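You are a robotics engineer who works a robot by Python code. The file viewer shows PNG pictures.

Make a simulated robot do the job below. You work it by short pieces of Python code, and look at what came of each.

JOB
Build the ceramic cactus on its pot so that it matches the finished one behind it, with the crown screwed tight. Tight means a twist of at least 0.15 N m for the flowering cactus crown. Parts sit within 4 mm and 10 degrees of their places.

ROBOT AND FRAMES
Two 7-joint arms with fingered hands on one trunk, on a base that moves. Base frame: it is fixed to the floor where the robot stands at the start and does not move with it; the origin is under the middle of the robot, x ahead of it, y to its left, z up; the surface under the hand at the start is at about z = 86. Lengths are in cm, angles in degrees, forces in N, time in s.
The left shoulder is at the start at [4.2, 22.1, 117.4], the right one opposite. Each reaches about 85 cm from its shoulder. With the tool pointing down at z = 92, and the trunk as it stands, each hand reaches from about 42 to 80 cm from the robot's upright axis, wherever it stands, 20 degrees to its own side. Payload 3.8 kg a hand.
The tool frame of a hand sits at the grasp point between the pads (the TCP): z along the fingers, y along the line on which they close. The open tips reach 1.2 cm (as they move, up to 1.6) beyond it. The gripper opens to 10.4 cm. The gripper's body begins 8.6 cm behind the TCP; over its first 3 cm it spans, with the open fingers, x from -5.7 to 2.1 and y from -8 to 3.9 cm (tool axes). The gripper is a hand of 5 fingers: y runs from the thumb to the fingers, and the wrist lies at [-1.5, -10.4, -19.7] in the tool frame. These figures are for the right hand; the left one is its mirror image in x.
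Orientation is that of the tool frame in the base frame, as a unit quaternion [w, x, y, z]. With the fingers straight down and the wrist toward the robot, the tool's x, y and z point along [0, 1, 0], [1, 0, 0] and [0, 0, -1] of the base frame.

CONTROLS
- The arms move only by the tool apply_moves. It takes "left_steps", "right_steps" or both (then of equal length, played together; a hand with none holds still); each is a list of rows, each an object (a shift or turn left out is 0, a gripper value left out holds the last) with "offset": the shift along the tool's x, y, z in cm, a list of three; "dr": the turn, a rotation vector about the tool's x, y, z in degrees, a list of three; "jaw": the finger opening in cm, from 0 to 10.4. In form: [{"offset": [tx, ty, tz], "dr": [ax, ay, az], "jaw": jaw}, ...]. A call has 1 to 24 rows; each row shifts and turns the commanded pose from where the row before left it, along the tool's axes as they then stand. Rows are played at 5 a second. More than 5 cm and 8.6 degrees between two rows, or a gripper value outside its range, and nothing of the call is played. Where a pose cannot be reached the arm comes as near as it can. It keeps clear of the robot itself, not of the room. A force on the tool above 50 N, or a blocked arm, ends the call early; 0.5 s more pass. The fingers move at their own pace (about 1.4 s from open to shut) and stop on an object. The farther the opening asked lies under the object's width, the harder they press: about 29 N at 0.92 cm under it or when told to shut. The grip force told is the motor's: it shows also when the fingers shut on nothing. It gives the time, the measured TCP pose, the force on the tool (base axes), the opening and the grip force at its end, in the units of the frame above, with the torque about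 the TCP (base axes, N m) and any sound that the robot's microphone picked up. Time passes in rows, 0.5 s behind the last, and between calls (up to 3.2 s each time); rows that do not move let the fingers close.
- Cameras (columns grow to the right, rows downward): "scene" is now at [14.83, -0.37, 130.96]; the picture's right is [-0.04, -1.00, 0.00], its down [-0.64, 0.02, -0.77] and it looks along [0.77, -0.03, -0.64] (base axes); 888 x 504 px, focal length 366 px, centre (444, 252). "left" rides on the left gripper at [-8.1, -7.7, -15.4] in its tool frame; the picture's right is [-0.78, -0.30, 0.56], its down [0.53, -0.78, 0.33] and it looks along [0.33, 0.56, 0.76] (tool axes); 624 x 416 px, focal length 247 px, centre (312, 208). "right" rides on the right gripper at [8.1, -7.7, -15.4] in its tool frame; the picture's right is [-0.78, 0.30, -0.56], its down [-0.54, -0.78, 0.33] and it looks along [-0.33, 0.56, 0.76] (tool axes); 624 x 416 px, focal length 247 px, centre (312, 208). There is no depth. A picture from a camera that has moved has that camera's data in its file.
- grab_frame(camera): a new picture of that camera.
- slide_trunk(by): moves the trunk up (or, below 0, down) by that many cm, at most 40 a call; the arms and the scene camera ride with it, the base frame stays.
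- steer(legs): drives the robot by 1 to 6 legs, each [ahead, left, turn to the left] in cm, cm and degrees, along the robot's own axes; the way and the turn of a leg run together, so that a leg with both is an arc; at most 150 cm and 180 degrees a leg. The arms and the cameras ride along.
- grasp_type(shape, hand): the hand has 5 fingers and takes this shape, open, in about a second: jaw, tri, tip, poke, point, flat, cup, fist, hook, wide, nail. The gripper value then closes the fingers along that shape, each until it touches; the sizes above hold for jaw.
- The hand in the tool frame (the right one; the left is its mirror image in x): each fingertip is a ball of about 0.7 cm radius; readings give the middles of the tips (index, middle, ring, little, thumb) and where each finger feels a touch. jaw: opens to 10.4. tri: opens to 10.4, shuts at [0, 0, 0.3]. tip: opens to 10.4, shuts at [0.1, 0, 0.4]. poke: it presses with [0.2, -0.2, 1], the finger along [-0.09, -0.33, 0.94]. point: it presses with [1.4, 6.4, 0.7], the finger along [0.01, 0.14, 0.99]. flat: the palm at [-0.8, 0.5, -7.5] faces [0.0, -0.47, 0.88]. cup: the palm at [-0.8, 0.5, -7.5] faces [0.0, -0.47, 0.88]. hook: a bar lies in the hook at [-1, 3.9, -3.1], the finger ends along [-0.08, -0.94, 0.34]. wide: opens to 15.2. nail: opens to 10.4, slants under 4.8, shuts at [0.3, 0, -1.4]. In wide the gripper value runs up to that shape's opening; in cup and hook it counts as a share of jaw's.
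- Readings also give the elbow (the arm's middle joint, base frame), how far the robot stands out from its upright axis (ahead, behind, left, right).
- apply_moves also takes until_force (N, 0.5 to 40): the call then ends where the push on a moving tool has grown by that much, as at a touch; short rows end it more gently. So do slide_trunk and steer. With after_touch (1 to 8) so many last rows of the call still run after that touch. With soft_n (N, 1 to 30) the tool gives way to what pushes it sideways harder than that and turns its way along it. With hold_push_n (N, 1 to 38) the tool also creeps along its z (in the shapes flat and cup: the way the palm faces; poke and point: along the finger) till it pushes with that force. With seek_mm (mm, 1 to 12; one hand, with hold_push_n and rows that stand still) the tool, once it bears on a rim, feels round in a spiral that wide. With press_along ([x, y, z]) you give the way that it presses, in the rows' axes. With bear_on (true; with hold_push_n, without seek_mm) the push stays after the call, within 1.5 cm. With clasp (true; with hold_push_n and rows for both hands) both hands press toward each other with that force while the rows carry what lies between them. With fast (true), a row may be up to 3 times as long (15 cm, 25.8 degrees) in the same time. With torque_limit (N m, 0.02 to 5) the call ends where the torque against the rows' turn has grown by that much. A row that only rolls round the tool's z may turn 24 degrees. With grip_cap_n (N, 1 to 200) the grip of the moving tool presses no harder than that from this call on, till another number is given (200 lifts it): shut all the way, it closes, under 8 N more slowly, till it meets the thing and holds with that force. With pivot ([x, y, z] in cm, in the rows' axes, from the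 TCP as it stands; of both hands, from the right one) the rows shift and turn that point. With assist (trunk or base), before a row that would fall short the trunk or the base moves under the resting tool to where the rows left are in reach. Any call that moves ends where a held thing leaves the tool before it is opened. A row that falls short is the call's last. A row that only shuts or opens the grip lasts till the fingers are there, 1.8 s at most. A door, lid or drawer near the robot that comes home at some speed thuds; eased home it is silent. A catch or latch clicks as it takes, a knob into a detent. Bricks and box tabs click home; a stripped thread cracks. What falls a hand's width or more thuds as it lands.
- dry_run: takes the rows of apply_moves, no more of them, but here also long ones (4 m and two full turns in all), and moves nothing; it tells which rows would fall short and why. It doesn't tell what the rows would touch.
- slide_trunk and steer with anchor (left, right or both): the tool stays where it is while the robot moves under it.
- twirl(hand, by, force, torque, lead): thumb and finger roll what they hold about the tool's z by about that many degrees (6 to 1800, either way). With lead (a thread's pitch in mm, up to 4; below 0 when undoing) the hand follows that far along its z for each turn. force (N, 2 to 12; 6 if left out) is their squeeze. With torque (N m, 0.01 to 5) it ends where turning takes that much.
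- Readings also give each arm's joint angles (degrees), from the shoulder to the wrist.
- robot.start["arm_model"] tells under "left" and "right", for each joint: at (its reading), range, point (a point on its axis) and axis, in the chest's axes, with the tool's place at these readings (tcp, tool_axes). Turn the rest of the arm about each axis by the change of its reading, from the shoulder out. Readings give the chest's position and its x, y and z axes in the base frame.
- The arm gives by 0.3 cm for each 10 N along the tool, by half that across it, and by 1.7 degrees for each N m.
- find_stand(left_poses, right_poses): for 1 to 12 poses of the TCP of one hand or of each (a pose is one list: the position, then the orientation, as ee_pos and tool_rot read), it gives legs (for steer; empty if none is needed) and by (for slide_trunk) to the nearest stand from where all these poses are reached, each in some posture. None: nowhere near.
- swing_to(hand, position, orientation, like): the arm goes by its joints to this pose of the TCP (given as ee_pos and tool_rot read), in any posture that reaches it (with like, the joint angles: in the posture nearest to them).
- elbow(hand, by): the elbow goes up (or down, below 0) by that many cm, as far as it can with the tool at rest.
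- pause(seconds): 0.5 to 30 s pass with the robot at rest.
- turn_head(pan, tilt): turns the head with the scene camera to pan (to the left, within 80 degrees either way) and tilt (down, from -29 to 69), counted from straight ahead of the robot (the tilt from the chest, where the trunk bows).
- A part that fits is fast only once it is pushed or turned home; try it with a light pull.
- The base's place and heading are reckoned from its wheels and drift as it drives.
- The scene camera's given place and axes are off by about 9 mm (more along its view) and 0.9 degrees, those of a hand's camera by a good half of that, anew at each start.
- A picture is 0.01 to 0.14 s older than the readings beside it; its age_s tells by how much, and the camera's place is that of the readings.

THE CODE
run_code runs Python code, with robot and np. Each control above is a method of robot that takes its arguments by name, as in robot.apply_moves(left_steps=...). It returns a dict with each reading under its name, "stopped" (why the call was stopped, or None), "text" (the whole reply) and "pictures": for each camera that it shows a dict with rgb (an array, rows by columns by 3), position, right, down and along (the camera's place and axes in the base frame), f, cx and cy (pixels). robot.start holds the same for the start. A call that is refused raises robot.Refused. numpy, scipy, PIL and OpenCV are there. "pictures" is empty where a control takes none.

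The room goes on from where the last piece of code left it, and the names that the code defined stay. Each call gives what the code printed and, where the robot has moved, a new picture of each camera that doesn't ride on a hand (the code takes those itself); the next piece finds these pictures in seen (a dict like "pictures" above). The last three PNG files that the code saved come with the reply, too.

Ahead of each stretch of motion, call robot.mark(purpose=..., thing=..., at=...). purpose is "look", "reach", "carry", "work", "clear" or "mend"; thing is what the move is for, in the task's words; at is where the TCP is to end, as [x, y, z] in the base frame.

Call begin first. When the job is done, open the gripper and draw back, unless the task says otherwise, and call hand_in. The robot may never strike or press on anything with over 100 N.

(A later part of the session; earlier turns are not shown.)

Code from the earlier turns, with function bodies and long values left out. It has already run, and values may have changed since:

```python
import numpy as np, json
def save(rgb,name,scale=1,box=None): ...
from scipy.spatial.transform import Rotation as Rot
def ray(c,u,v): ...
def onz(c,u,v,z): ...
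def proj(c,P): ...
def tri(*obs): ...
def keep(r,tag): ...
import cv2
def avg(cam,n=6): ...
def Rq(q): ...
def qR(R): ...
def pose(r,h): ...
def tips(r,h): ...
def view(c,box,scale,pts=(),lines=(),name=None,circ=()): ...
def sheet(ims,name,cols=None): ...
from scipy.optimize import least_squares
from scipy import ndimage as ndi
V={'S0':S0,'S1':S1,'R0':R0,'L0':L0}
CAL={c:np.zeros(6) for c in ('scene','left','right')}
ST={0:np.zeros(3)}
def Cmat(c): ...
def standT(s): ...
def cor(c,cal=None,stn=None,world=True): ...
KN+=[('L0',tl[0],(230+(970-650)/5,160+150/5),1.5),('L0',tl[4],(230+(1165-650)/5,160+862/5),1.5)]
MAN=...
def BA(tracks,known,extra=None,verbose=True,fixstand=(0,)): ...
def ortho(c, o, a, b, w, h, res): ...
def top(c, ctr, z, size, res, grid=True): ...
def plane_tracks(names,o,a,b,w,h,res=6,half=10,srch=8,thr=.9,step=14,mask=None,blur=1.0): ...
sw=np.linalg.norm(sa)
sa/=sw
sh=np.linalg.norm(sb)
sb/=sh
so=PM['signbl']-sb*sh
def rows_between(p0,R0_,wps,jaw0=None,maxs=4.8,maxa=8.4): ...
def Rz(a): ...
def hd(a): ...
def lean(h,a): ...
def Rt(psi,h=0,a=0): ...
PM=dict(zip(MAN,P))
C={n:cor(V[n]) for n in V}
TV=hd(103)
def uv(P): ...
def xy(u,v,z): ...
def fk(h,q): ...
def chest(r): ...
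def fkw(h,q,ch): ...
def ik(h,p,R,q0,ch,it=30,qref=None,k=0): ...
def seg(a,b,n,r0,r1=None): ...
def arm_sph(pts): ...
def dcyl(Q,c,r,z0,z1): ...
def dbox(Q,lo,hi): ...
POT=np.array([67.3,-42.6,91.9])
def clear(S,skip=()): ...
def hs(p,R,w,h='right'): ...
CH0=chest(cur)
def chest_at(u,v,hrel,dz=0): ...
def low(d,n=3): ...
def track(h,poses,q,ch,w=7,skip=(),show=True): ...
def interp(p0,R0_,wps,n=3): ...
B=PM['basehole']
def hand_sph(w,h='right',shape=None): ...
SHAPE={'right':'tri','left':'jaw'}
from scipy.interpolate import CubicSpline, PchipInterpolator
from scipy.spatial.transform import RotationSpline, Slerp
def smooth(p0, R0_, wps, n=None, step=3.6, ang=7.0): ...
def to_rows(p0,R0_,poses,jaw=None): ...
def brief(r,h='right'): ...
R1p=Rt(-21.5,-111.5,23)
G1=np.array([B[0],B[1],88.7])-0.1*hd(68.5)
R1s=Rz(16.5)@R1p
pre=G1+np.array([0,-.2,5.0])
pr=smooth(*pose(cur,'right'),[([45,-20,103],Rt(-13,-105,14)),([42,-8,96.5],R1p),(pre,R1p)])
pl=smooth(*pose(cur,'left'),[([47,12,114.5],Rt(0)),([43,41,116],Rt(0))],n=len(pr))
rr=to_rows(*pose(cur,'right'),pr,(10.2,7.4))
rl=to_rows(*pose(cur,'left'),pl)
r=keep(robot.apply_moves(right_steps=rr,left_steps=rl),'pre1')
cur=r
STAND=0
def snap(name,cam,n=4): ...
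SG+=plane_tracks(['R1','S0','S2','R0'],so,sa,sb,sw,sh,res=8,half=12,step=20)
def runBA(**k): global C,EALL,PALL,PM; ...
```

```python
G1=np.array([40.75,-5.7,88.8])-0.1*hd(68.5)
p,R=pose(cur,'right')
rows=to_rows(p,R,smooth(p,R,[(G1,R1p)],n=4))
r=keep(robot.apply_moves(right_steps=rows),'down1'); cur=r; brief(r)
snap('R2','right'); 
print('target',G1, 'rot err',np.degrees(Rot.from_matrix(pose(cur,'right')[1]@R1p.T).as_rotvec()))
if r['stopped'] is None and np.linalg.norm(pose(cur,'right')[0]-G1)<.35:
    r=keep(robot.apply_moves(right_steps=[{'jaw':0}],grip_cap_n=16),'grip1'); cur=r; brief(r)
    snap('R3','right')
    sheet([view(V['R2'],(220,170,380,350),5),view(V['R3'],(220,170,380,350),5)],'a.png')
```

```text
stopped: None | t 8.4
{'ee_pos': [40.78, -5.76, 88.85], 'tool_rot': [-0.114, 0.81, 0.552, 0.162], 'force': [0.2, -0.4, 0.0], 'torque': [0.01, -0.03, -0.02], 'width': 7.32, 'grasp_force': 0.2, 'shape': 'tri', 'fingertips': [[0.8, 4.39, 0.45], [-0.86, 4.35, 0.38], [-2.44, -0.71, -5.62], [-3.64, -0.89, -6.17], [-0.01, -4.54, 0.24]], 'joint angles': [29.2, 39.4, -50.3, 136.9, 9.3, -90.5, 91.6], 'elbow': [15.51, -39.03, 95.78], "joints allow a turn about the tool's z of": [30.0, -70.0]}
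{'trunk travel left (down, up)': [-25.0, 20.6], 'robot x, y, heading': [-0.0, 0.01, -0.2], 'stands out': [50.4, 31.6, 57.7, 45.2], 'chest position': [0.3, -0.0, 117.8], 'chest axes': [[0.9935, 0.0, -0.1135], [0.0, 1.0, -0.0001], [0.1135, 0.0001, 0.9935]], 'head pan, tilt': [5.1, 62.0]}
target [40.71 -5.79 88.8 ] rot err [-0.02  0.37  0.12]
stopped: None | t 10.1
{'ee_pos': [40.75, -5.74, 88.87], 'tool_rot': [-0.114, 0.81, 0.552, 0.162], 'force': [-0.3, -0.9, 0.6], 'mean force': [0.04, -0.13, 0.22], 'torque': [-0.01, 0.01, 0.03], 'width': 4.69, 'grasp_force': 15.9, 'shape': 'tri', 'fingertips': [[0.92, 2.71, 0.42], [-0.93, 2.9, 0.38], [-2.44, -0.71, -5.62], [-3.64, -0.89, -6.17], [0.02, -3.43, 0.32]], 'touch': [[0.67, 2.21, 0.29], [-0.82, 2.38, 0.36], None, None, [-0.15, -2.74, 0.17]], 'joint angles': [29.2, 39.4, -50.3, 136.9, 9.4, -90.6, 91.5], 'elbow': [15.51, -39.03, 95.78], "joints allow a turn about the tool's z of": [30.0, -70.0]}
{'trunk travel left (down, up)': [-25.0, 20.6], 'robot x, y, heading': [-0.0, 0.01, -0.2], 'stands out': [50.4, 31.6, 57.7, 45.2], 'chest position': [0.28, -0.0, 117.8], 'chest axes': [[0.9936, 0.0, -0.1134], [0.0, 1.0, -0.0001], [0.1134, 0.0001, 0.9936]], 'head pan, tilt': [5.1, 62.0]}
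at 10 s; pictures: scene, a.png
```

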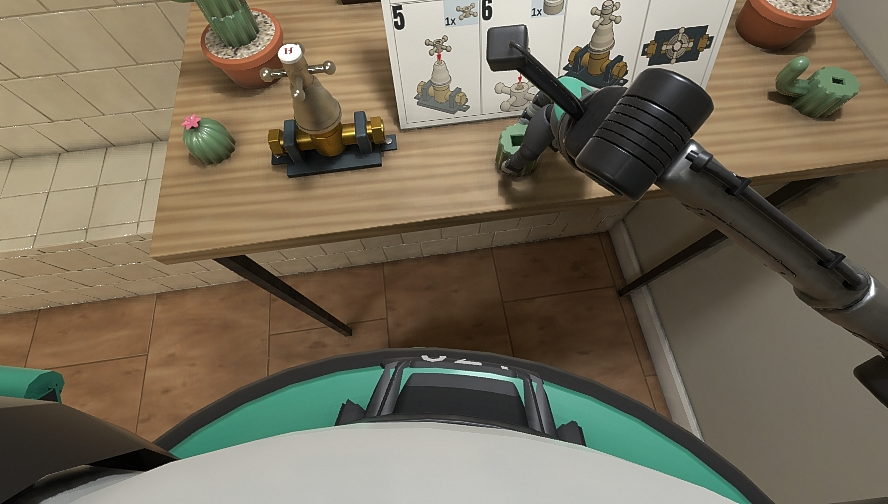

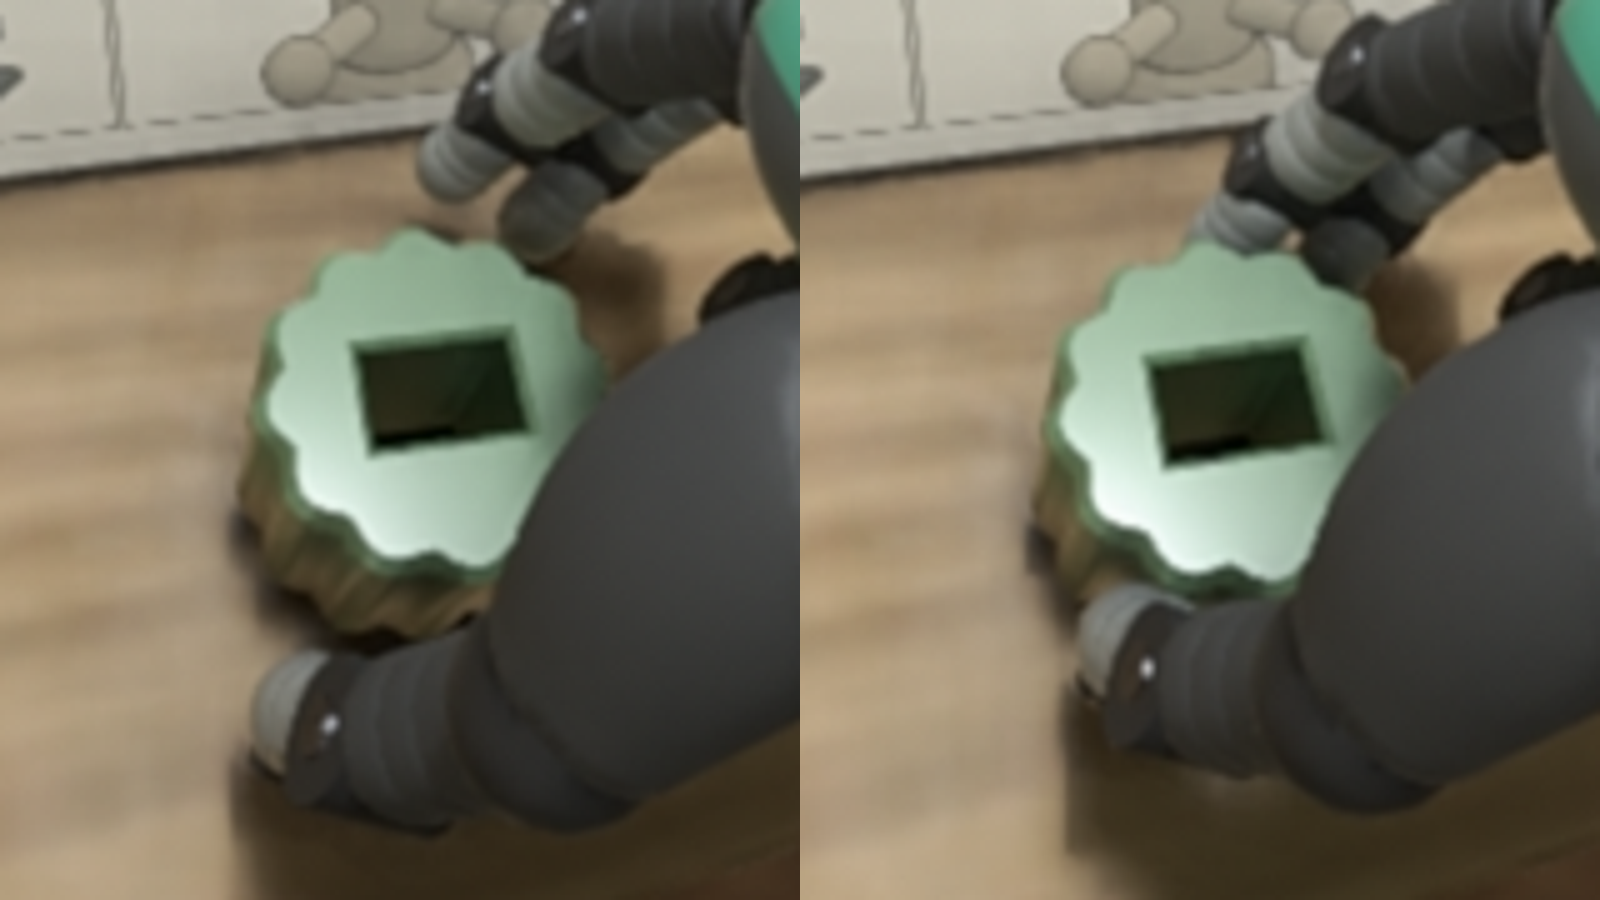

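```python
POT=np.array([67.15,-42.45,91.9])
_arm_old=arm_sph
def arm_sph(pts,axs=None):
    S=seg(pts[1],pts[3],6,6,4.5)+seg(pts[3],pts[5],9,3.6,3.3)
    if axs is None: S+=[np.r_[pts[3],7.]]
    else: S+=seg(pts[3]-3.5*axs[3],pts[3]+3.5*axs[3],3,4.8)+seg(pts[5]-3*axs[5],pts[5]+3*axs[5],3,3.8)
    return np.array(S)
def track(h,poses,q,ch,w=7,skip=(),show=True):
    out=[]
    for p,R in poses:
        q,err=ik(h,np.array(p,float),R,q,ch); _,_,pts,axs=fkw(h,q,ch)
        if show: print(np.array(p),'q',q.round(0),'err',round(err,1),'elb',uv(pts[3]).round(0),low(clear(hs(np.array(p,float),R,w,h),skip),2),low(clear(arm_sph(pts,axs),skip),2))
        out.append(q)
    return out
p,R=pose(cur,'right')
path=smooth(p,R,[(p+[0,-.3,3],R),([44,-13,98],Rz(3)@R),([53,-30,107],Rz(12)@R),([60,-39.5,109.5],Rz(16.5)@R)])
track('right',path[::2]+[path[-1]],cur['right_joint angles'],chest(cur),5)
rows=to_rows(p,R,path); print(len(rows),robot.dry_run(right_steps=rows)['text'])
```

```text
[40.75 -5.82 90.34] q [ 31.  39. -49. 138.  11. -93.  91.] err 0.0 elb [  7. -41.  96.] [('table', 2.6), ('sign', 4.5)] [('table', 18.0), ('rail', 18.6)]
[41.78 -8.5  95.06] q [ 34.  42. -40. 141.  23. -95.  87.] err 0.0 elb [  7. -43.  98.] [('sign', 6.4), ('table', 7.4)] [('rail', 15.9), ('rwall', 19.4)]
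[ 44.6  -14.22  98.83] q [ 34.  51. -27. 138.  39. -90.  79.] err 0.0 elb [  5. -46. 101.] [('sign', 6.9), ('table', 11.1)] [('rail', 11.5), ('rwall', 16.4)]
[ 47.28 -19.66 102.2 ] q [ 35.  58. -17. 131.  52. -84.  68.] err 0.0 elb [  4. -48. 104.] [('sign', 7.3), ('table', 14.5)] [('rail', 8.8), ('rwall', 14.6)]
[ 50.23 -25.28 105.1 ] q [ 38.  61. -12. 121.  63. -81.  55.] err 0.0 elb [  3. -49. 106.] [('sign', 7.2), ('spindle', 16.2)] [('rail', 7.6), ('rwall', 13.9)]
[ 53.53 -30.83 107.28] q [ 44.  61. -12. 107.  69. -81.  41.] err 0.0 elb [  4. -50. 108.] [('sign', 6.5), ('spindle', 11.4)] [('rail', 7.3), ('rwall', 13.7)]
[ 57.42 -36.26 108.84] q [ 55.  57. -16.  90.  71. -83.  26.] err 0.0 elb [  8. -49. 109.] [('spindle', 7.2), ('sign', 7.5)] [('rail', 7.6), ('rwall', 9.4)]
[ 60.  -39.5 109.5] q [ 64.  54. -19.  76.  71. -85.  16.] err 0.0 elb [ 10. -49. 110.] [('spindle', 4.4), ('rwall', 7.6)] [('rwall', 5.4), ('rail', 7.8)]
[ 60.  -39.5 109.5] q [ 64.  54. -19.  76.  71. -85.  16.] err 0.0 elb [ 10. -49. 110.] [('spindle', 4.4), ('rwall', 7.6)] [('rwall', 5.4), ('rail', 7.8)]
15 every row is in reach
right fingertips at the last pose, as now bent (base frame): [[62.7, -38.9, 109.4], [62.8, -40.6, 108.7], [58.9, -44.1, 113.6], [58.6, -45.3, 113.7], [56.6, -39.2, 109.1]]
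at 10 s; pictures: scene
```

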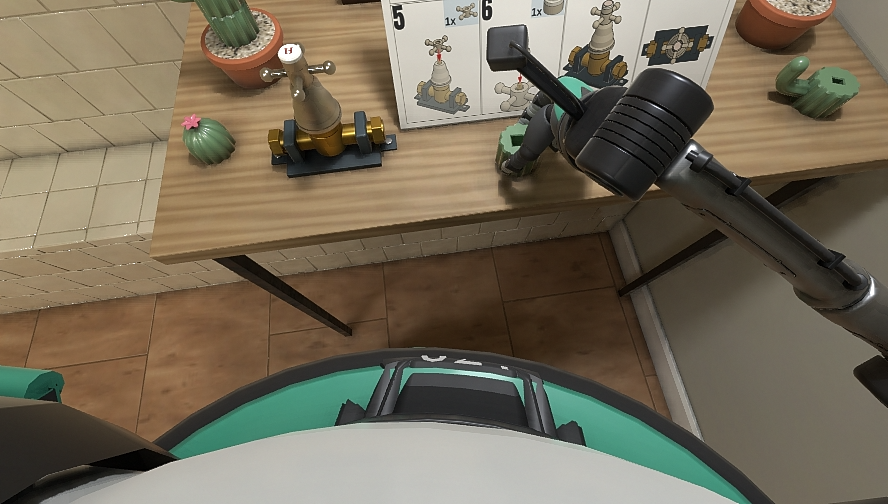

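```python
def camat(c,p1,R1):
    p0,R0_=pose(c['r'],'right'); q=dict(cor(c,world=False)); D=R1@R0_.T
    q.update(position=p1+D@(q['position']-p0),right=D@q['right'],down=D@q['down'],along=D@q['along']); return q
ims=[]
for P_ in ([60,-39.5,109.5],[57,-39,108],[56,-37,107]):
    c=camat(V['R3'],np.array(P_),Rz(16.5)@R)
    ims.append(view(c,(150,30,450,350),2,lines=[[POT,POT+[0,0,12.8]],[POT+5*hd(a) for a in range(0,361,20)],[[91,-32.4,86],[91,-32.4,90]]]))
sheet(ims,'a.png')
```

```text
at 10 s; pictures: a.png
```

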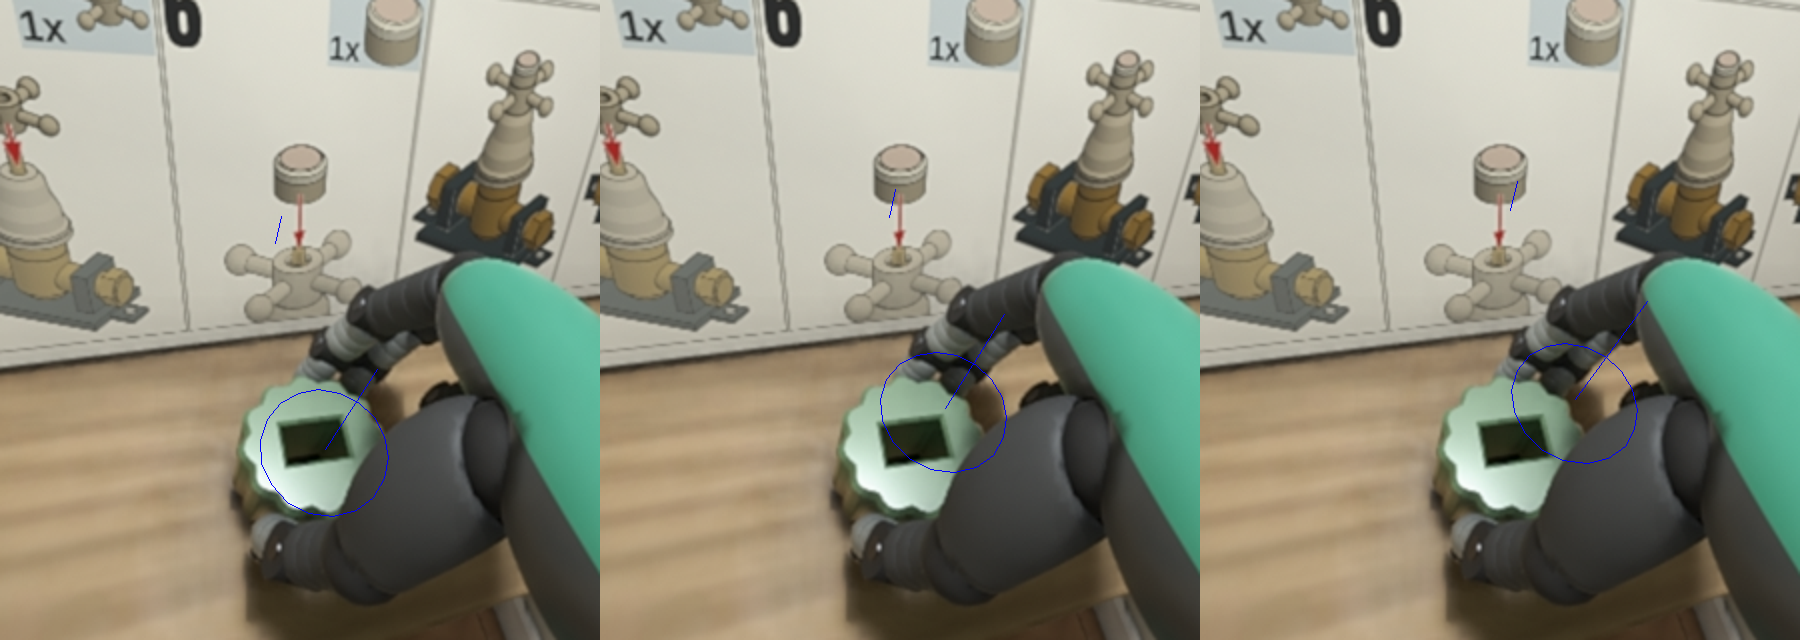

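```python
def gray_top(c,ctr,z,size=10,res=20):
    im=np.asarray(top(c,ctr,z,size,res,False)).astype(np.float32)
    soil=(np.abs(im[...,0]-im[...,1])<0.16*im[...,0]+6)&(im[...,2]>0.62*im[...,0]-5)&(im[...,1]<im[...,0]+3)
    return im[...,1],soil
def hp(g,m):
    m=m.astype(np.float32); lo=ndi.gaussian_filter(g*m,12)/(ndi.gaussian_filter(m,12)+1e-3); return ndi.gaussian_filter((g-lo)*m,1.8)
yy,xx=np.mgrid[:200,:200]; rad=np.hypot(xx-99.5,yy-99.5)/20
MC=np.array([53.7,32.15,91.9])
for mv in ('L1','S0','S2'):
    g1,m1=gray_top(C[mv],MC,91.9); m1=ndi.binary_erosion(ndi.binary_closing(m1,iterations=2),iterations=3)&(rad>2.7)&(rad<4.3); a=hp(g1,m1)
    for pv in ('S0','S1','R0'):
        g2,m2=gray_top(C[pv],POT,91.9); m2=ndi.binary_erosion(ndi.binary_closing(m2,iterations=2),iterations=3)&(rad<4.3); b=hp(g2,m2)
        best=[]
        for ang in np.arange(-180,180,1.0):
            M=cv2.getRotationMatrix2D((99.5,99.5),ang,1); ar=cv2.warpAffine(a,M,(200,200))
            cc=cv2.matchTemplate(np.pad(b,8).astype(np.float32),ar.astype(np.float32),cv2.TM_CCORR_NORMED); j,i=np.unravel_index(cc.argmax(),cc.shape); best.append((round(float(cc.max()),3),float(ang),int(i-8),int(j-8)))
        best.sort(reverse=True); print(mv,pv,best[:3])
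def rect(ctr,yaw,a,b,z):
    # yaw: heading of the long side
    return [np.array([ctr[0],ctr[1],z])+s*a/2*hd(yaw)+t*b/2*hd(yaw+90) for s,t in ((1,1),(1,-1),(-1,-1),(-1,1),(1,1))]
def spl(ctr,yaw,z0=91.9,h=3.75):
    L=[]
    for k,(a,b) in enumerate(((2.1,1.35),(1.6,1.0),(1.1,.7))):
        r0=rect(ctr,yaw,a,b,z0+k*h);r1=rect(ctr,yaw,a,b,z0+(k+1)*h-.2); L+=[r0,r1]+[[x,y] for x,y in zip(r0[:4],r1[:4])]
    return L
def box_around(c,P,w,h):
    u,v=proj(c,P)[0]; return (int(u-w/2),int(v-h/2),int(u-w/2)+w,int(v-h/2)+h)
sheet([view(C[n],box_around(C[n],POT+[0,0,6],w,100),9,lines=spl(POT,115)) for n,w in (('S1',40),('S0',60),('R0',60))],'a.png')
```

```text
L1 S0 [(0.496, 11.0, -6, 4), (0.494, 12.0, -7, 5), (0.481, 10.0, -6, 4)]
L1 S1 [(0.464, 12.0, -5, 3), (0.464, 11.0, -5, 3), (0.449, 13.0, -6, 4)]
L1 R0 [(0.557, 12.0, -2, 2), (0.556, 11.0, -1, 1), (0.536, 13.0, -3, 2)]
S0 S0 [(0.371, 8.0, -8, 1), (0.368, 9.0, -8, 2), (0.354, 7.0, -8, 0)]
S0 S1 [(0.404, 10.0, -8, 1), (0.394, 9.0, -8, 1), (0.389, 11.0, -8, 2)]
S0 R0 [(0.439, 11.0, -7, 1), (0.437, 10.0, -6, 0), (0.43, 12.0, -7, 1)]
S2 S0 [(0.336, 7.0, -8, -1), (0.334, 8.0, -8, 0), (0.322, 6.0, -8, -2)]
S2 S1 [(0.374, 10.0, -8, 0), (0.373, 9.0, -8, -1), (0.35, 8.0, -8, -1)]
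S2 R0 [(0.457, 11.0, -8, -1), (0.451, 10.0, -7, -2), (0.446, 12.0, -8, 0)]
at 10 s; pictures: a.png
```

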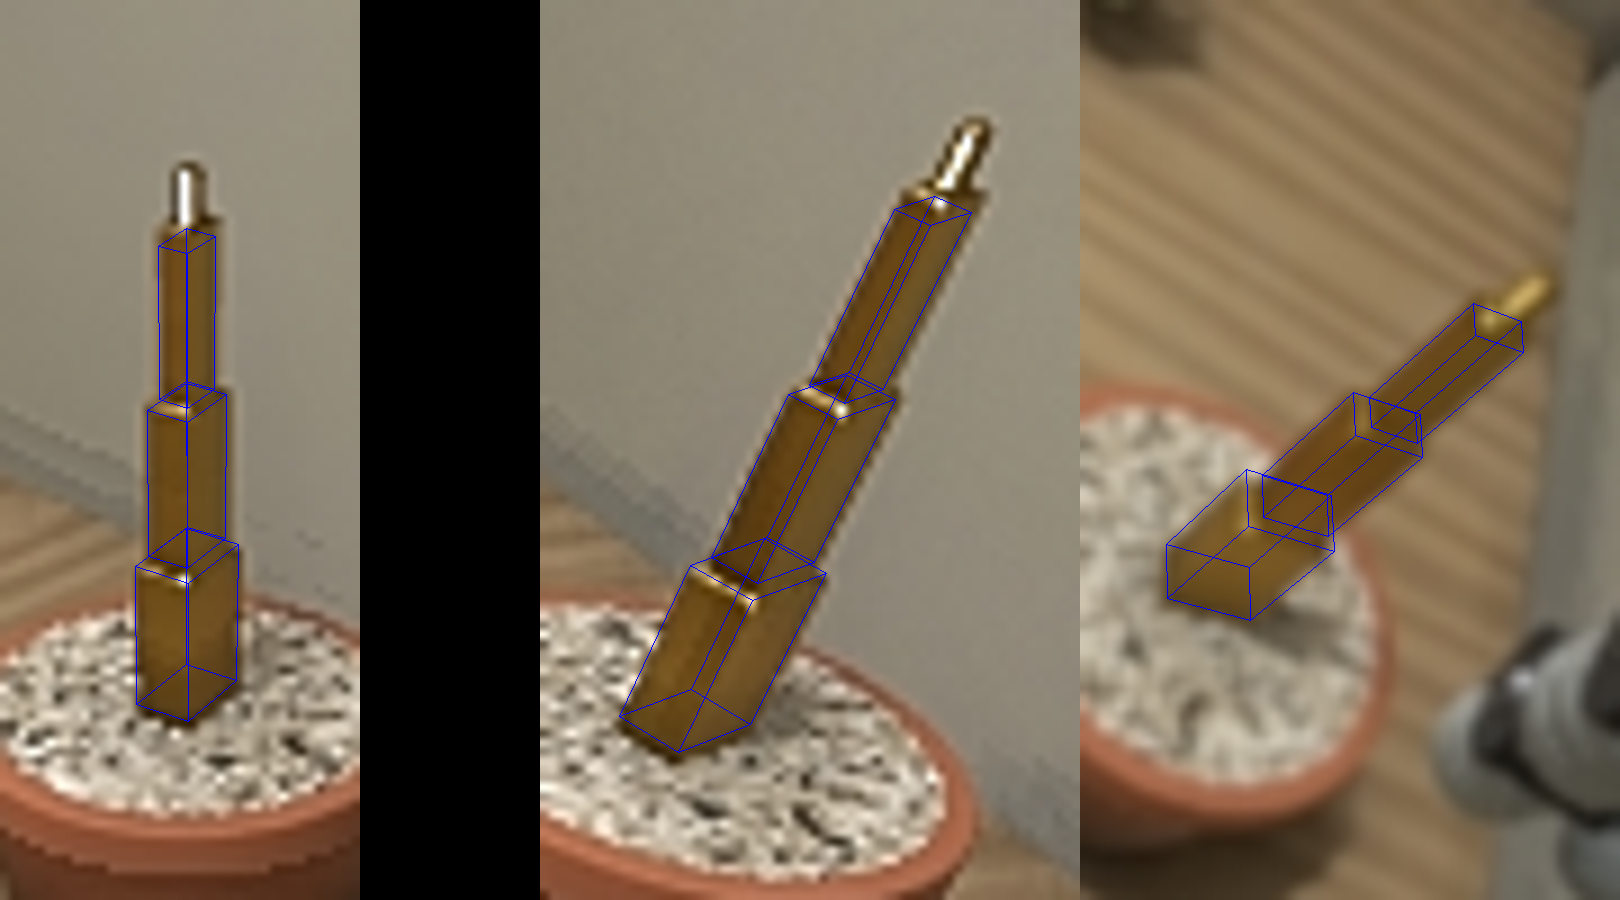

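```python
NU={}
def cor(c,cal=None,stn=None,world=True,nu=None):
    cal=CAL if cal is None else cal; stn=ST if stn is None else stn
    M=Cmat(c); d=cal[c['cam']].copy()
    nu=NU if nu is None else nu
    if c.get('name') in nu: d=d+nu[c['name']]
    pos=np.array(c['position'])+M@d[3:6]; M2=M@Rot.from_rotvec(np.radians(d[:3])).as_matrix()
    if world:
        Rz_,t=standT(stn[c['stand']]); pos=Rz_@pos+t; M2=Rz_@M2
    q=dict(c); q.update(position=pos,right=M2[:,0],down=M2[:,1],along=M2[:,2]); return q
def BA(tracks,known,verbose=True,fixstand=(0,)):
    for n in V: V[n]['name']=n
    cams=list(CAL); sts=[s for s in ST if s not in fixstand]
    names=[n for n in V if any(n in t for t,s in tracks)]; k0=18+3*len(sts)
    def unpack(x):
        cal={c:x[6*i:6*i+6] for i,c in enumerate(cams)}; stn=dict(ST)
        for i,s in enumerate(sts): stn[s]=x[18+3*i:21+3*i]
        return cal,stn,{n:x[k0+6*i:k0+6*i+6] for i,n in enumerate(names)}
    oi=[];ov=[];ouv=[];osig=[]
    for i,(t,s) in enumerate(tracks):
        for n,u_ in t.items(): oi.append(i);ov.append(names.index(n));ouv.append(u_);osig.append(s)
    oi=np.array(oi);ov=np.array(ov);ouv=np.array(ouv,float);osig=np.array(osig); cache={}
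    def cc_(n,cal,stn,nu,world=True):
        key=(n,world,cal[V[n]['cam']].tobytes(),stn[V[n]['stand']].tobytes(),nu[n].tobytes() if n in nu else 0)
        if key not in cache: cache[key]=cor(V[n],cal,stn,world,nu)
        return cache[key]
    def res(x,full=False):
        cal,stn,nu=unpack(x); Cs=[cc_(n,cal,stn,nu) for n in names]
        O=np.array([c['position'] for c in Cs])[ov]; M=np.array([np.stack([c['right'],c['down'],c['along']],1) for c in Cs])[ov]
        f=np.array([c['f'] for c in Cs])[ov]; cc=np.array([[c['cx'],c['cy']] for c in Cs])[ov]
        d=np.einsum('nij,nj->ni',M,np.c_[(ouv-cc)/f[:,None],np.ones(len(f))]); d/=np.linalg.norm(d,axis=1)[:,None]
        Pm=np.eye(3)-d[:,:,None]*d[:,None,:]; w=np.ones(len(f))
        for it in range(2):
            A=np.zeros((len(tracks),3,3));b=np.zeros((len(tracks),3))
            np.add.at(A,oi,Pm*w[:,None,None]);np.add.at(b,oi,np.einsum('nij,nj->ni',Pm,O)*w[:,None])
            P=np.linalg.solve(A+1e-12*np.eye(3),b[:,:,None])[:,:,0]
            w=(f/np.linalg.norm(P[oi]-O,axis=1))**2
        q=np.einsum('nji,nj->ni',M,P[oi]-O); e=cc+f[:,None]*q[:,:2]/q[:,2:]-ouv
        rb=lambda a:a*np.sqrt(2/(1+np.sqrt(1+(a/1.5)**2)))
        out=[rb((e/osig[:,None]).ravel())]
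        ek=[(proj(cc_(n,cal,stn,nu if V[n]['cam']=='scene' else {},False),Pk)[0]-u_)/s for n,Pk,u_,s in known]
        out+=ek
        for c in cams: out.append(cal[c]/np.array([.55,.55,.55,.5,.5,.8])/(1 if c=='scene' else .6))
        for s in sts: out.append(stn[s]/np.array([1,1,1.]))
        for n in names: out.append(nu[n]/(np.array([.08,.08,.08,.03,.03,.03]) if V[n]['cam']=='scene' else np.array([.15,.15,.15,.06,.06,.06])))
        if full: return P,e,ek
        return np.concatenate(out)
    x0=np.concatenate([CAL[c] for c in cams]+[ST[s] for s in sts]+[NU.get(n,np.zeros(6)) for n in names])
    s=least_squares(res,x0,max_nfev=15)
    cal,stn,nu=unpack(s.x); CAL.update(cal); ST.update(stn); NU.update(nu)
    P,e,ek=res(s.x,True)
    if verbose:
        sd=np.sqrt(np.diag(np.linalg.inv(s.jac.T@s.jac)))
        for i,c in enumerate(cams): print(c,CAL[c],'sd',sd[6*i:6*i+6])
        print('stands',{k:v for k,v in ST.items()})
        print('rms by view',{n:(int((ov==i).sum()),round(float(np.sqrt(np.mean(e[ov==i]**2))),2)) for i,n in enumerate(names)})
        print('known',np.array(ek).ravel().round(1)); print('nu',{n:NU[n] for n in names[-3:]})
    return P,e
SG+=plane_tracks(['R2','R1','S0','S2'],so,sa,sb,sw,sh,res=8,half=12,step=20)
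MAN['basehole']['R2']=(220+442/5,170+390/5)
r3=V['R3']['r']; t3=tips(r3,'right')
KN+=[('R3',t3[4],(220+(1140-800)/5,170+650/5),2.0),('R2',tips(V['R2']['r'],'right')[0],(220+457/5,170+162/5),1.5),('R2',tips(V['R2']['r'],'right')[1],(220+537/5,170+218/5),1.5)]
runBA()
cs=[(220+(1142-800)/5,170+357/5),(220+(1308-800)/5,170+336/5),(220+(1334-800)/5,170+443/5),(220+(1164-800)/5,170+469/5)]
def holefit(c,cs,z):
    Q=np.array([onz(c,a,b,z) for a,b in cs]); e1=(Q[0]-Q[1]+Q[3]-Q[2])/2; e2=(Q[0]-Q[3]+Q[1]-Q[2])/2
    y1=np.degrees(np.arctan2(e1[1],e1[0])); y2=np.degrees(np.arctan2(e2[1],e2[0]))
    print('centre',Q.mean(0),'sides',np.linalg.norm(e1).round(2),np.linalg.norm(e2).round(2),'headings',y1.round(1),y2.round(1)); return Q.mean(0),y1,y2
holefit(C['R3'],cs,90.0)
holefit(C['R2'],[(220+350/5,170+343/5),(220+514/5,170+325/5),(220+535/5,170+432/5),(220+368/5,170+457/5)],90.0)
sheet([top(C[n],[40.75,-5.7],90.0,8,80) for n in ('R2','R3')],'a.png')
```

```text
scene [ 0.05 -0.19 -0.04  0.12  0.39  0.9 ] sd [0.1  0.08 0.08 0.06 0.08 0.07]
left [-0.07  0.38 -0.41  0.36  0.14 -0.38] sd [0.18 0.17 0.15 0.07 0.09 0.09]
right [-0.22  0.13 -0.5   0.5   0.01  0.07] sd [0.18 0.13 0.11 0.06 0.08 0.09]
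stands {0: array([0., 0., 0.])}
rms by view {'S0': (183, 0.15), 'S1': (60, 0.1), 'R0': (74, 0.15), 'L0': (82, 0.2), 'S2': (56, 0.19), 'R1': (58, 0.13), 'L1': (4, 0.33), 'R2': (22, 0.08)}
known [ 0.2 -0.2  0.2 -0.3 -0.6 -0.6  0.1 -0.7 -0.2 -0.4  0.4 -0.3 -0.3 -1.4  0.1  1.4  0.   1.1  0.4  0.7  1.8  1.   0.   0.7  0.1 -1.1 -0.5 -2.3  0.1
  0.3 -0.6 -0.2]
nu {'R1': array([ 0.09,  0.01, -0.01, -0.04,  0.01, -0.03]), 'L1': array([-0.04, -0.02, -0.03, -0.  ,  0.01,  0.01]), 'R2': array([ 0.19, -0.05,  0.03, -0.  , -0.11,  0.05])}
tip [ 66.98 -42.38 104.74]; smallhole [ 52.91 -45.44  90.18]; smallball [ 53.92 -39.94  91.26]; signtr [ 67.58 -27.7  112.75]; signbr [ 53.44 -31.18  86.46]; basehole [40.73 -5.7  90.17]; signbl [44.08  9.78 86.5 ]; flower [39.25 34.09 91.14]; mflower [ 53.78  32.22 108.67]; mbig [ 52.52  37.67 103.08]; msmall [ 55.08  26.72 104.46]; 
centre [40.42 -5.66 90.  ] sides 2.49 1.65 headings 99.6 9.4
centre [40.82 -5.75 90.  ] sides 2.47 1.68 headings 99.2 6.9
at 10 s; pictures: a.png
```

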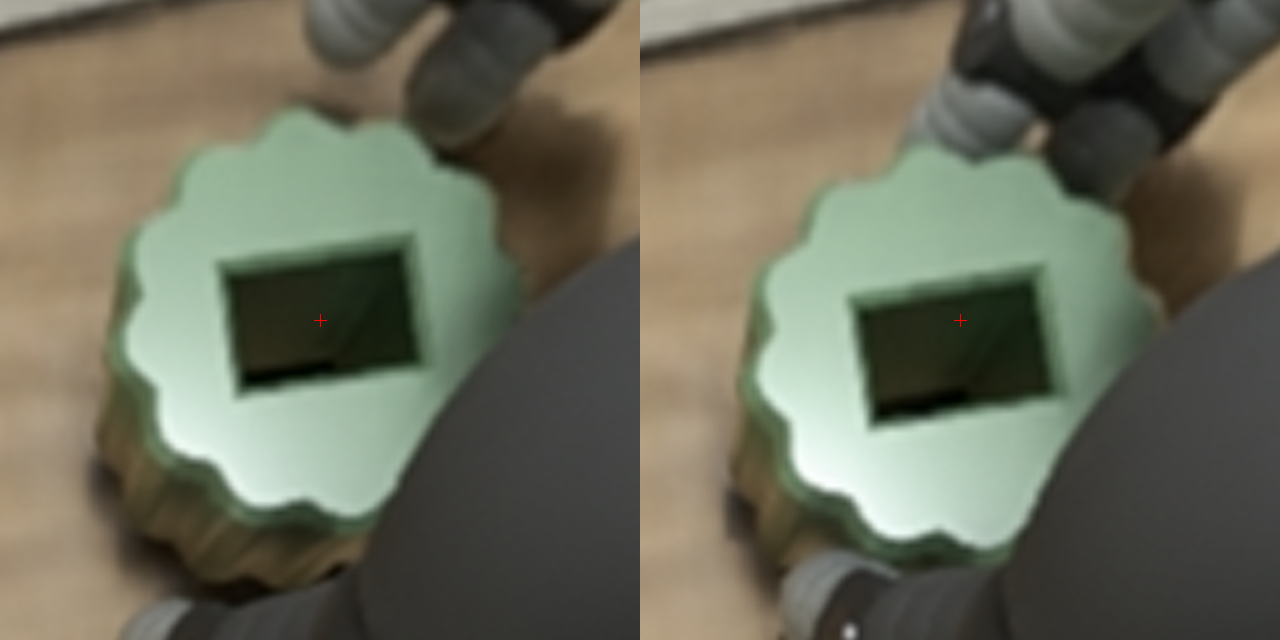

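```python
KN=[(n,P_,u_,3.0) for n,P_,u_,s in KN]
runBA()
pg,Rg=pose(cur,'right')
OFF=Rg.T@(np.array([40.56,-5.68,86.3])-pg)   # bottom centre of the part in the tool frame
Rs=Rz(114.5-99.3)@Rg
POT=np.array([67.05,-42.43,91.8])
def tcp_for(zb,R_,ctr=None): 
    ctr=POT if ctr is None else ctr
    return np.array([ctr[0],ctr[1],zb])-R_@OFF
T=tcp_for(105.9,Rs); print(T)
robot.mark(purpose='carry',thing='bottom cactus segment',at=[float(a) for a in tcp_for(91.8,Rs)])
r=keep(robot.turn_head(pan=-33,tilt=27),'head3'); cur=r
path=smooth(pg,Rg,[(pg+[0,-.3,3],Rg),([44,-13,98],Rz(3)@Rg),([53,-30,107],Rz(11)@Rg),([62,-39.5,109.8],Rs),(T,Rs)])
r=keep(robot.apply_moves(right_steps=to_rows(pg,Rg,path)),'carry1'); cur=r; brief(r)
snap('R4','right');snap('S4','scene')
p,R=pose(cur,'right'); print('err',p-T,np.degrees(Rot.from_matrix(R@Rs.T).as_rotvec()))
save(V['R4']['rgb'],'r.png',2)
c=cor(V['S4']); pb=p+R@OFF
sheet([view(c,box_around(c,POT+[0,0,12],100,140),7,lines=[[pb+2.6*hd(a) for a in range(0,361,15)],[POT,POT+[0,0,12.9]]]),view(V['R4'],(220,170,380,350),5)],'a.png')
```

```text
scene [ 0.05 -0.24 -0.04  0.11  0.42  0.91] sd [0.11 0.09 0.09 0.07 0.09 0.09]
left [-0.07  0.33 -0.42  0.36  0.2  -0.38] sd [0.19 0.17 0.15 0.1  0.1  0.12]
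right [-0.19  0.12 -0.49  0.43 -0.01  0.08] sd [0.18 0.13 0.12 0.07 0.09 0.13]
stands {0: array([0., 0., 0.])}
rms by view {'S0': (183, 0.14), 'S1': (60, 0.1), 'R0': (74, 0.15), 'L0': (82, 0.2), 'S2': (56, 0.19), 'R1': (58, 0.13), 'L1': (4, 0.33), 'R2': (22, 0.07)}
known [ 0.2 -0.2  0.2 -0.3 -0.2 -0.4  0.2 -0.5  0.  -0.3  0.3 -0.2 -0.  -0.8  0.3  0.8  0.3  0.6  0.5  0.5  1.3  0.7  0.1  0.1  0.1 -0.9  0.  -1.4  0.3
  0.3 -0.   0. ]
nu {'R1': array([ 0.04,  0.01, -0.02, -0.03,  0.03, -0.03]), 'L1': array([-0.03, -0.02, -0.03, -0.  ,  0.  ,  0.01]), 'R2': array([ 0.14, -0.03,  0.02,  0.01, -0.09,  0.05])}
tip [ 66.97 -42.3  104.71]; smallhole [ 52.9  -45.35  90.16]; smallball [ 53.92 -39.86  91.23]; signtr [ 67.56 -27.63 112.72]; signbr [ 53.44 -31.1   86.44]; basehole [40.73 -5.64 90.15]; signbl [44.07  9.84 86.48]; flower [39.22 34.14 91.14]; mflower [ 53.74  32.26 108.66]; mbig [ 52.48  37.71 103.08]; msmall [ 55.05  26.77 104.46]; 
[ 67.25 -42.44 108.47]
stopped: None | t 15.4
{'ee_pos': [67.2, -42.65, 108.35], 'tool_rot': [-0.134, 0.73, 0.653, 0.149], 'force': [0.1, 0.6, -1.0], 'torque': [-0.01, 0.02, 0.02], 'width': 4.2, 'grasp_force': 16.3, 'shape': 'tri', 'fingertips': [[0.92, 2.71, 0.42], [-0.86, 2.84, 0.42], [-2.49, -0.47, -6.57], [-3.69, -0.55, -7.14], [0.05, -3.2, 0.3]], 'touch': [[0.93, 2.32, 0.41], [-0.78, 2.39, 0.35], None, None, [0.07, -2.73, 0.37]], 'joint angles': [80.9, 41.1, -23.7, 45.3, 62.2, -80.4, 1.9], 'elbow': [26.77, -40.43, 114.11], "joints allow a turn about the tool's z of": [60.0, -20.0]}
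{'trunk travel left (down, up)': [-25.0, 20.6], 'robot x, y, heading': [-0.0, 0.01, -0.2], 'stands out': [73.4, 31.6, 57.6, 55.9], 'chest position': [0.3, -0.01, 117.83], 'chest axes': [[0.9936, 0.0, -0.1133], [0.0, 1.0, 0.0], [0.1133, 0.0, 0.9936]], 'head pan, tilt': [-33.0, 27.0]}
err [-0.05 -0.21 -0.12] [ 0.25 -0.3  -0.18]
at 15 s; pictures: scene, r.png, a.png
```

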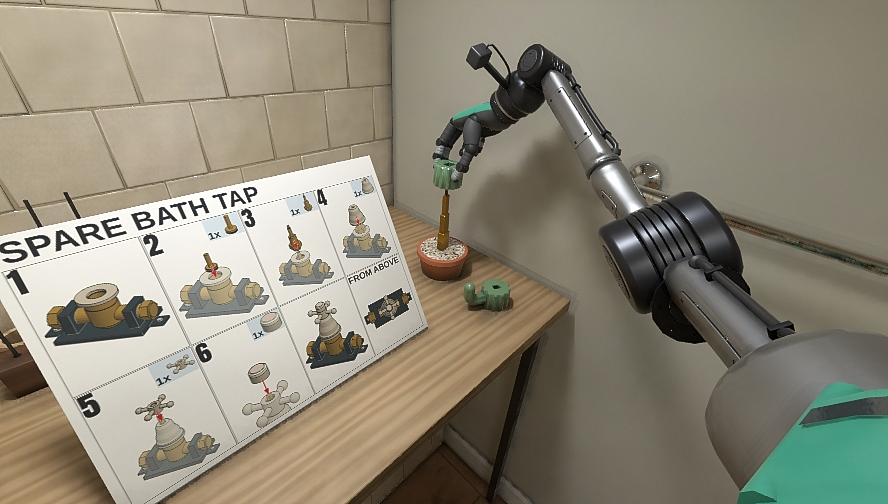

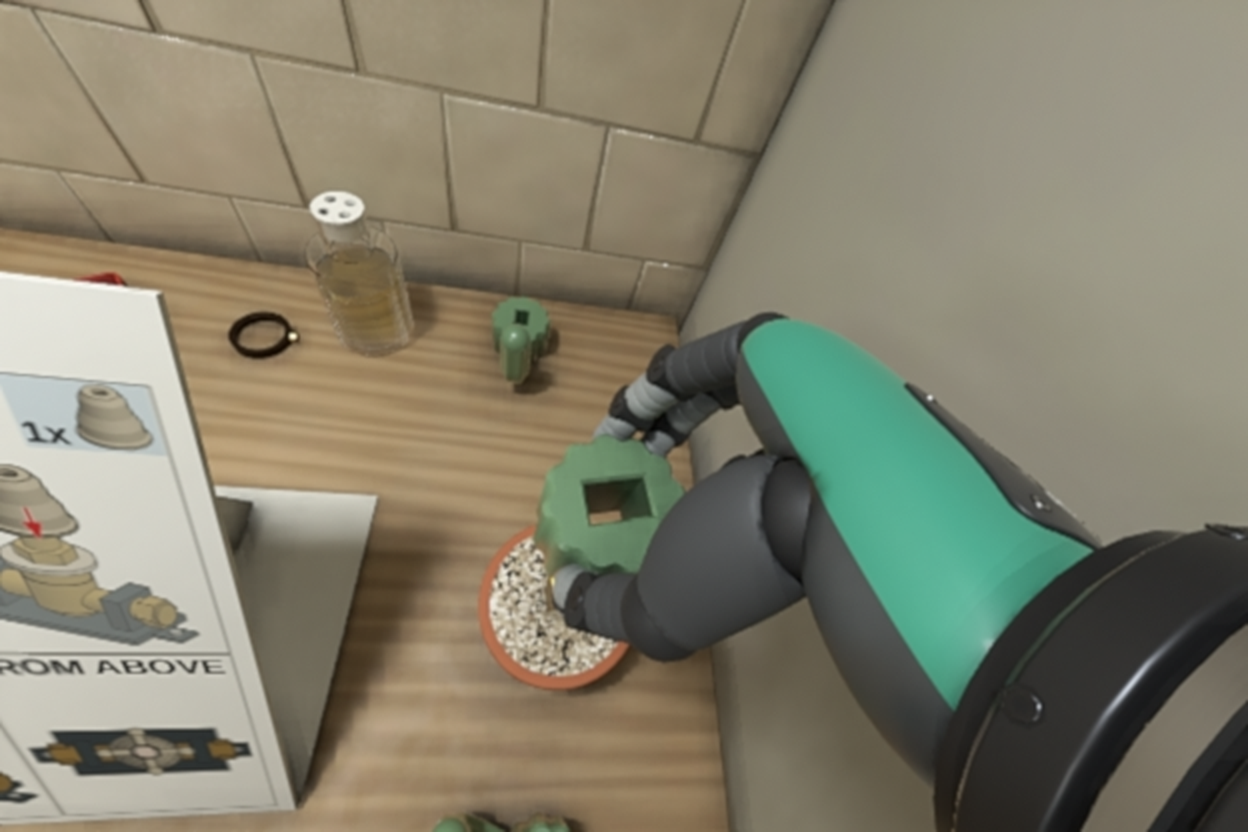

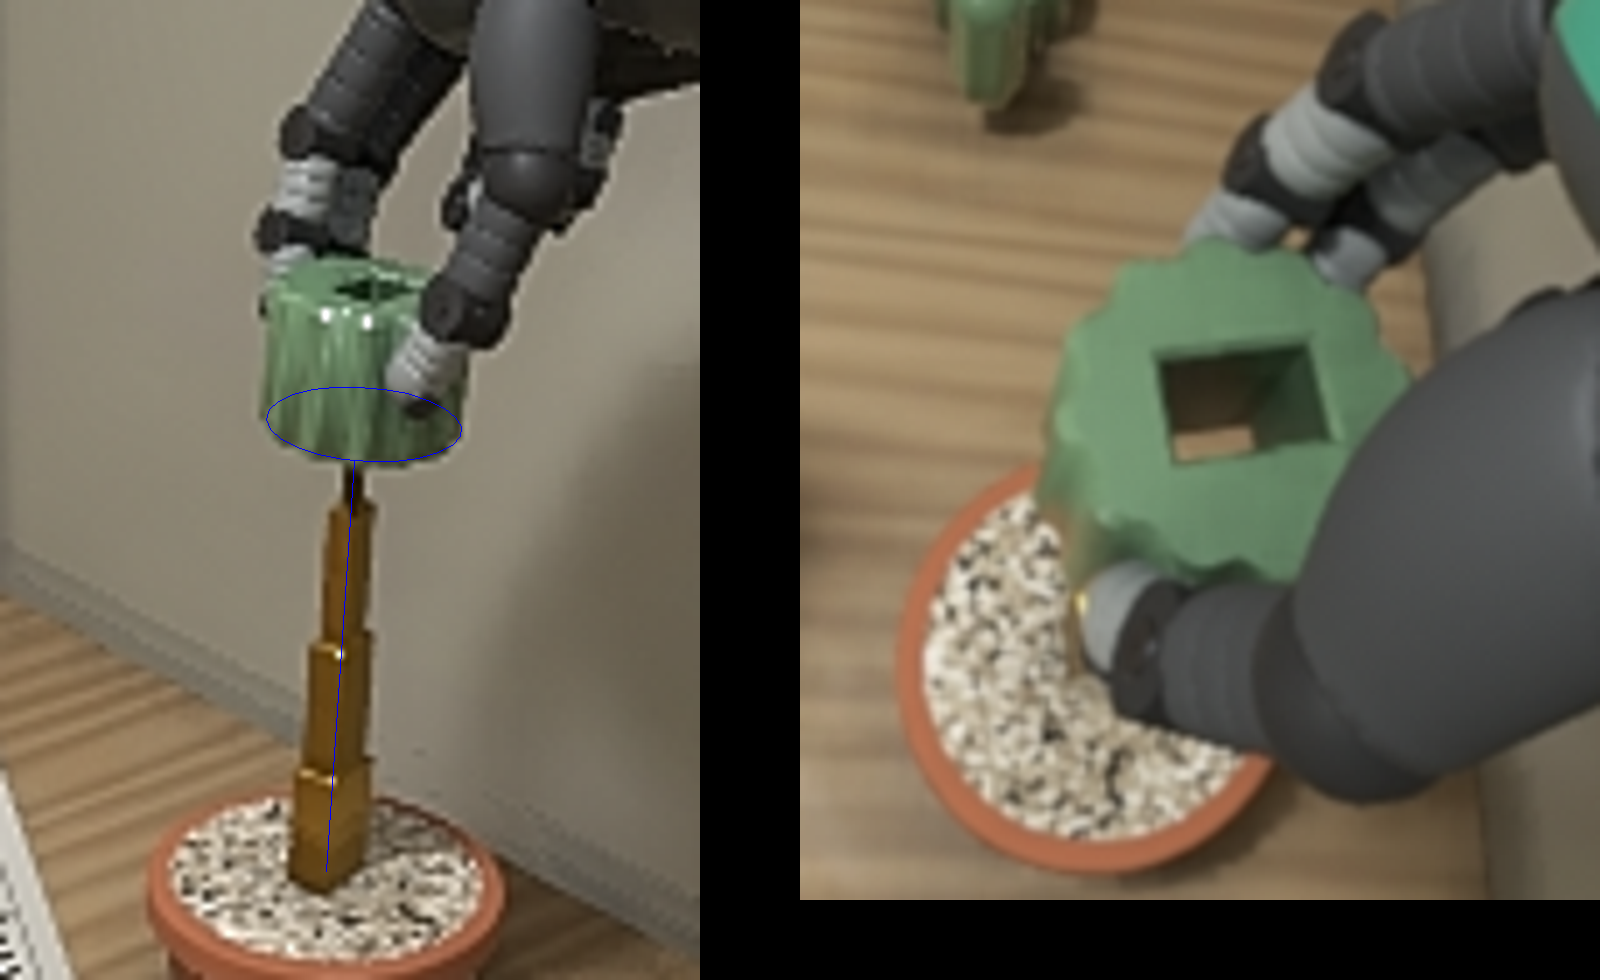

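```python
SG+=plane_tracks(['R4','S4','S1','R0'],so,sa,sb,sw,sh,res=8,half=12,step=20)
SG+=plane_tracks(['S4','S0','R1'],so,sa,sb,sw,sh,res=8,half=12,step=30)
n0=len(SG)
# gravel
o=np.array([POT[0]+6,POT[1]+6,91.75]); msk=(np.hypot(*(np.mgrid[:240,:240]-120))<72).astype(np.uint8)
SG+=plane_tracks(['R4','R0','S4','S1','S0'],o,np.array([0,-1.,0]),np.array([-1.,0,0]),12,12,res=20,half=14,srch=8,thr=.72,step=16,mask=msk,blur=2.2); print('gravel',len(SG)-n0); n0=len(SG)
# back wall
SG+=plane_tracks(['R4','S4','R0','S0'],xy(87.5,-10,135),-TV,np.array([0,0,-1.]),60,50,res=5,half=12,srch=7,thr=.8,step=25,blur=1.2); print('wall',len(SG)-n0)
MAN['signtr']['R4']=(161/2,292/2)
runBA()
k=len([k_ for k_ in MAN if len(MAN[k_])>1]); print(uv(PALL[k+n0:]).round(1))
sheet([top(C[n],POT,91.9,12,50) for n in ('R4','S4','R0')],'a.png')
sheet([view(C['R4'],(135,85,355,205),8)],'b.png')
```

```text
gravel 34
wall 11
scene [ 0.05 -0.23 -0.08  0.1   0.44  0.93] sd [0.09 0.08 0.08 0.06 0.08 0.08]
left [-0.1   0.3  -0.47  0.37  0.19 -0.32] sd [0.18 0.16 0.15 0.1  0.1  0.11]
right [-0.08  0.06 -0.52  0.46  0.07  0.19] sd [0.13 0.12 0.1  0.07 0.07 0.11]
stands {0: array([0., 0., 0.])}
rms by view {'S0': (252, 0.13), 'S1': (141, 0.08), 'R0': (130, 0.15), 'L0': (82, 0.2), 'S2': (56, 0.18), 'R1': (77, 0.11), 'L1': (4, 0.33), 'R2': (22, 0.08), 'R4': (30, 0.13), 'S4': (118, 0.07)}
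known [ 0.2 -0.2  0.2 -0.3 -0.2 -0.4  0.2 -0.5  0.  -0.4  0.4 -0.4 -0.  -0.9  0.4  0.7  0.4  0.5  0.6  0.4  1.1  0.8  0.1  0.1  0.1 -0.7 -0.1 -1.4  0.3
  0.1  0.  -0.1]
nu {'R2': array([ 0.17, -0.05,  0.03, -0.  , -0.11,  0.06]), 'R4': array([-0.05, -0.11, -0.07, -0.04,  0.04,  0.02]), 'S4': array([-0.  , -0.01, -0.  , -0.01, -0.01,  0.  ])}
tip [ 67.16 -42.43 104.61]; smallhole [ 53.06 -45.51  90.  ]; smallball [ 54.06 -39.99  91.09]; signtr [ 68.07 -27.78 112.53]; signbr [ 53.58 -31.2   86.28]; basehole [40.8  -5.66 90.  ]; signbl [44.14  9.86 86.32]; flower [39.23 34.18 91.03]; mflower [ 53.78  32.3  108.58]; mbig [ 52.51  37.76 103.  ]; msmall [ 55.1   26.81 104.38]; 
[[ 89.3 -51.7 105.2]
 [ 89.3 -64.5 105. ]
 [ 89.4 -56.9 103.7]
 [ 89.5 -57.6  92.1]
 [ 89.8 -64.6  90.4]
 [ 87.2 -31.   92.6]
 [ 89.  -32.9 117.6]
 [ 89.3 -26.5 104.8]
 [ 89.  -14.2 104.9]
 [ 89.3 -20.3 117.7]
 [ 89.3 -57.8 117.5]]
at 15 s; pictures: a.png, b.png
```

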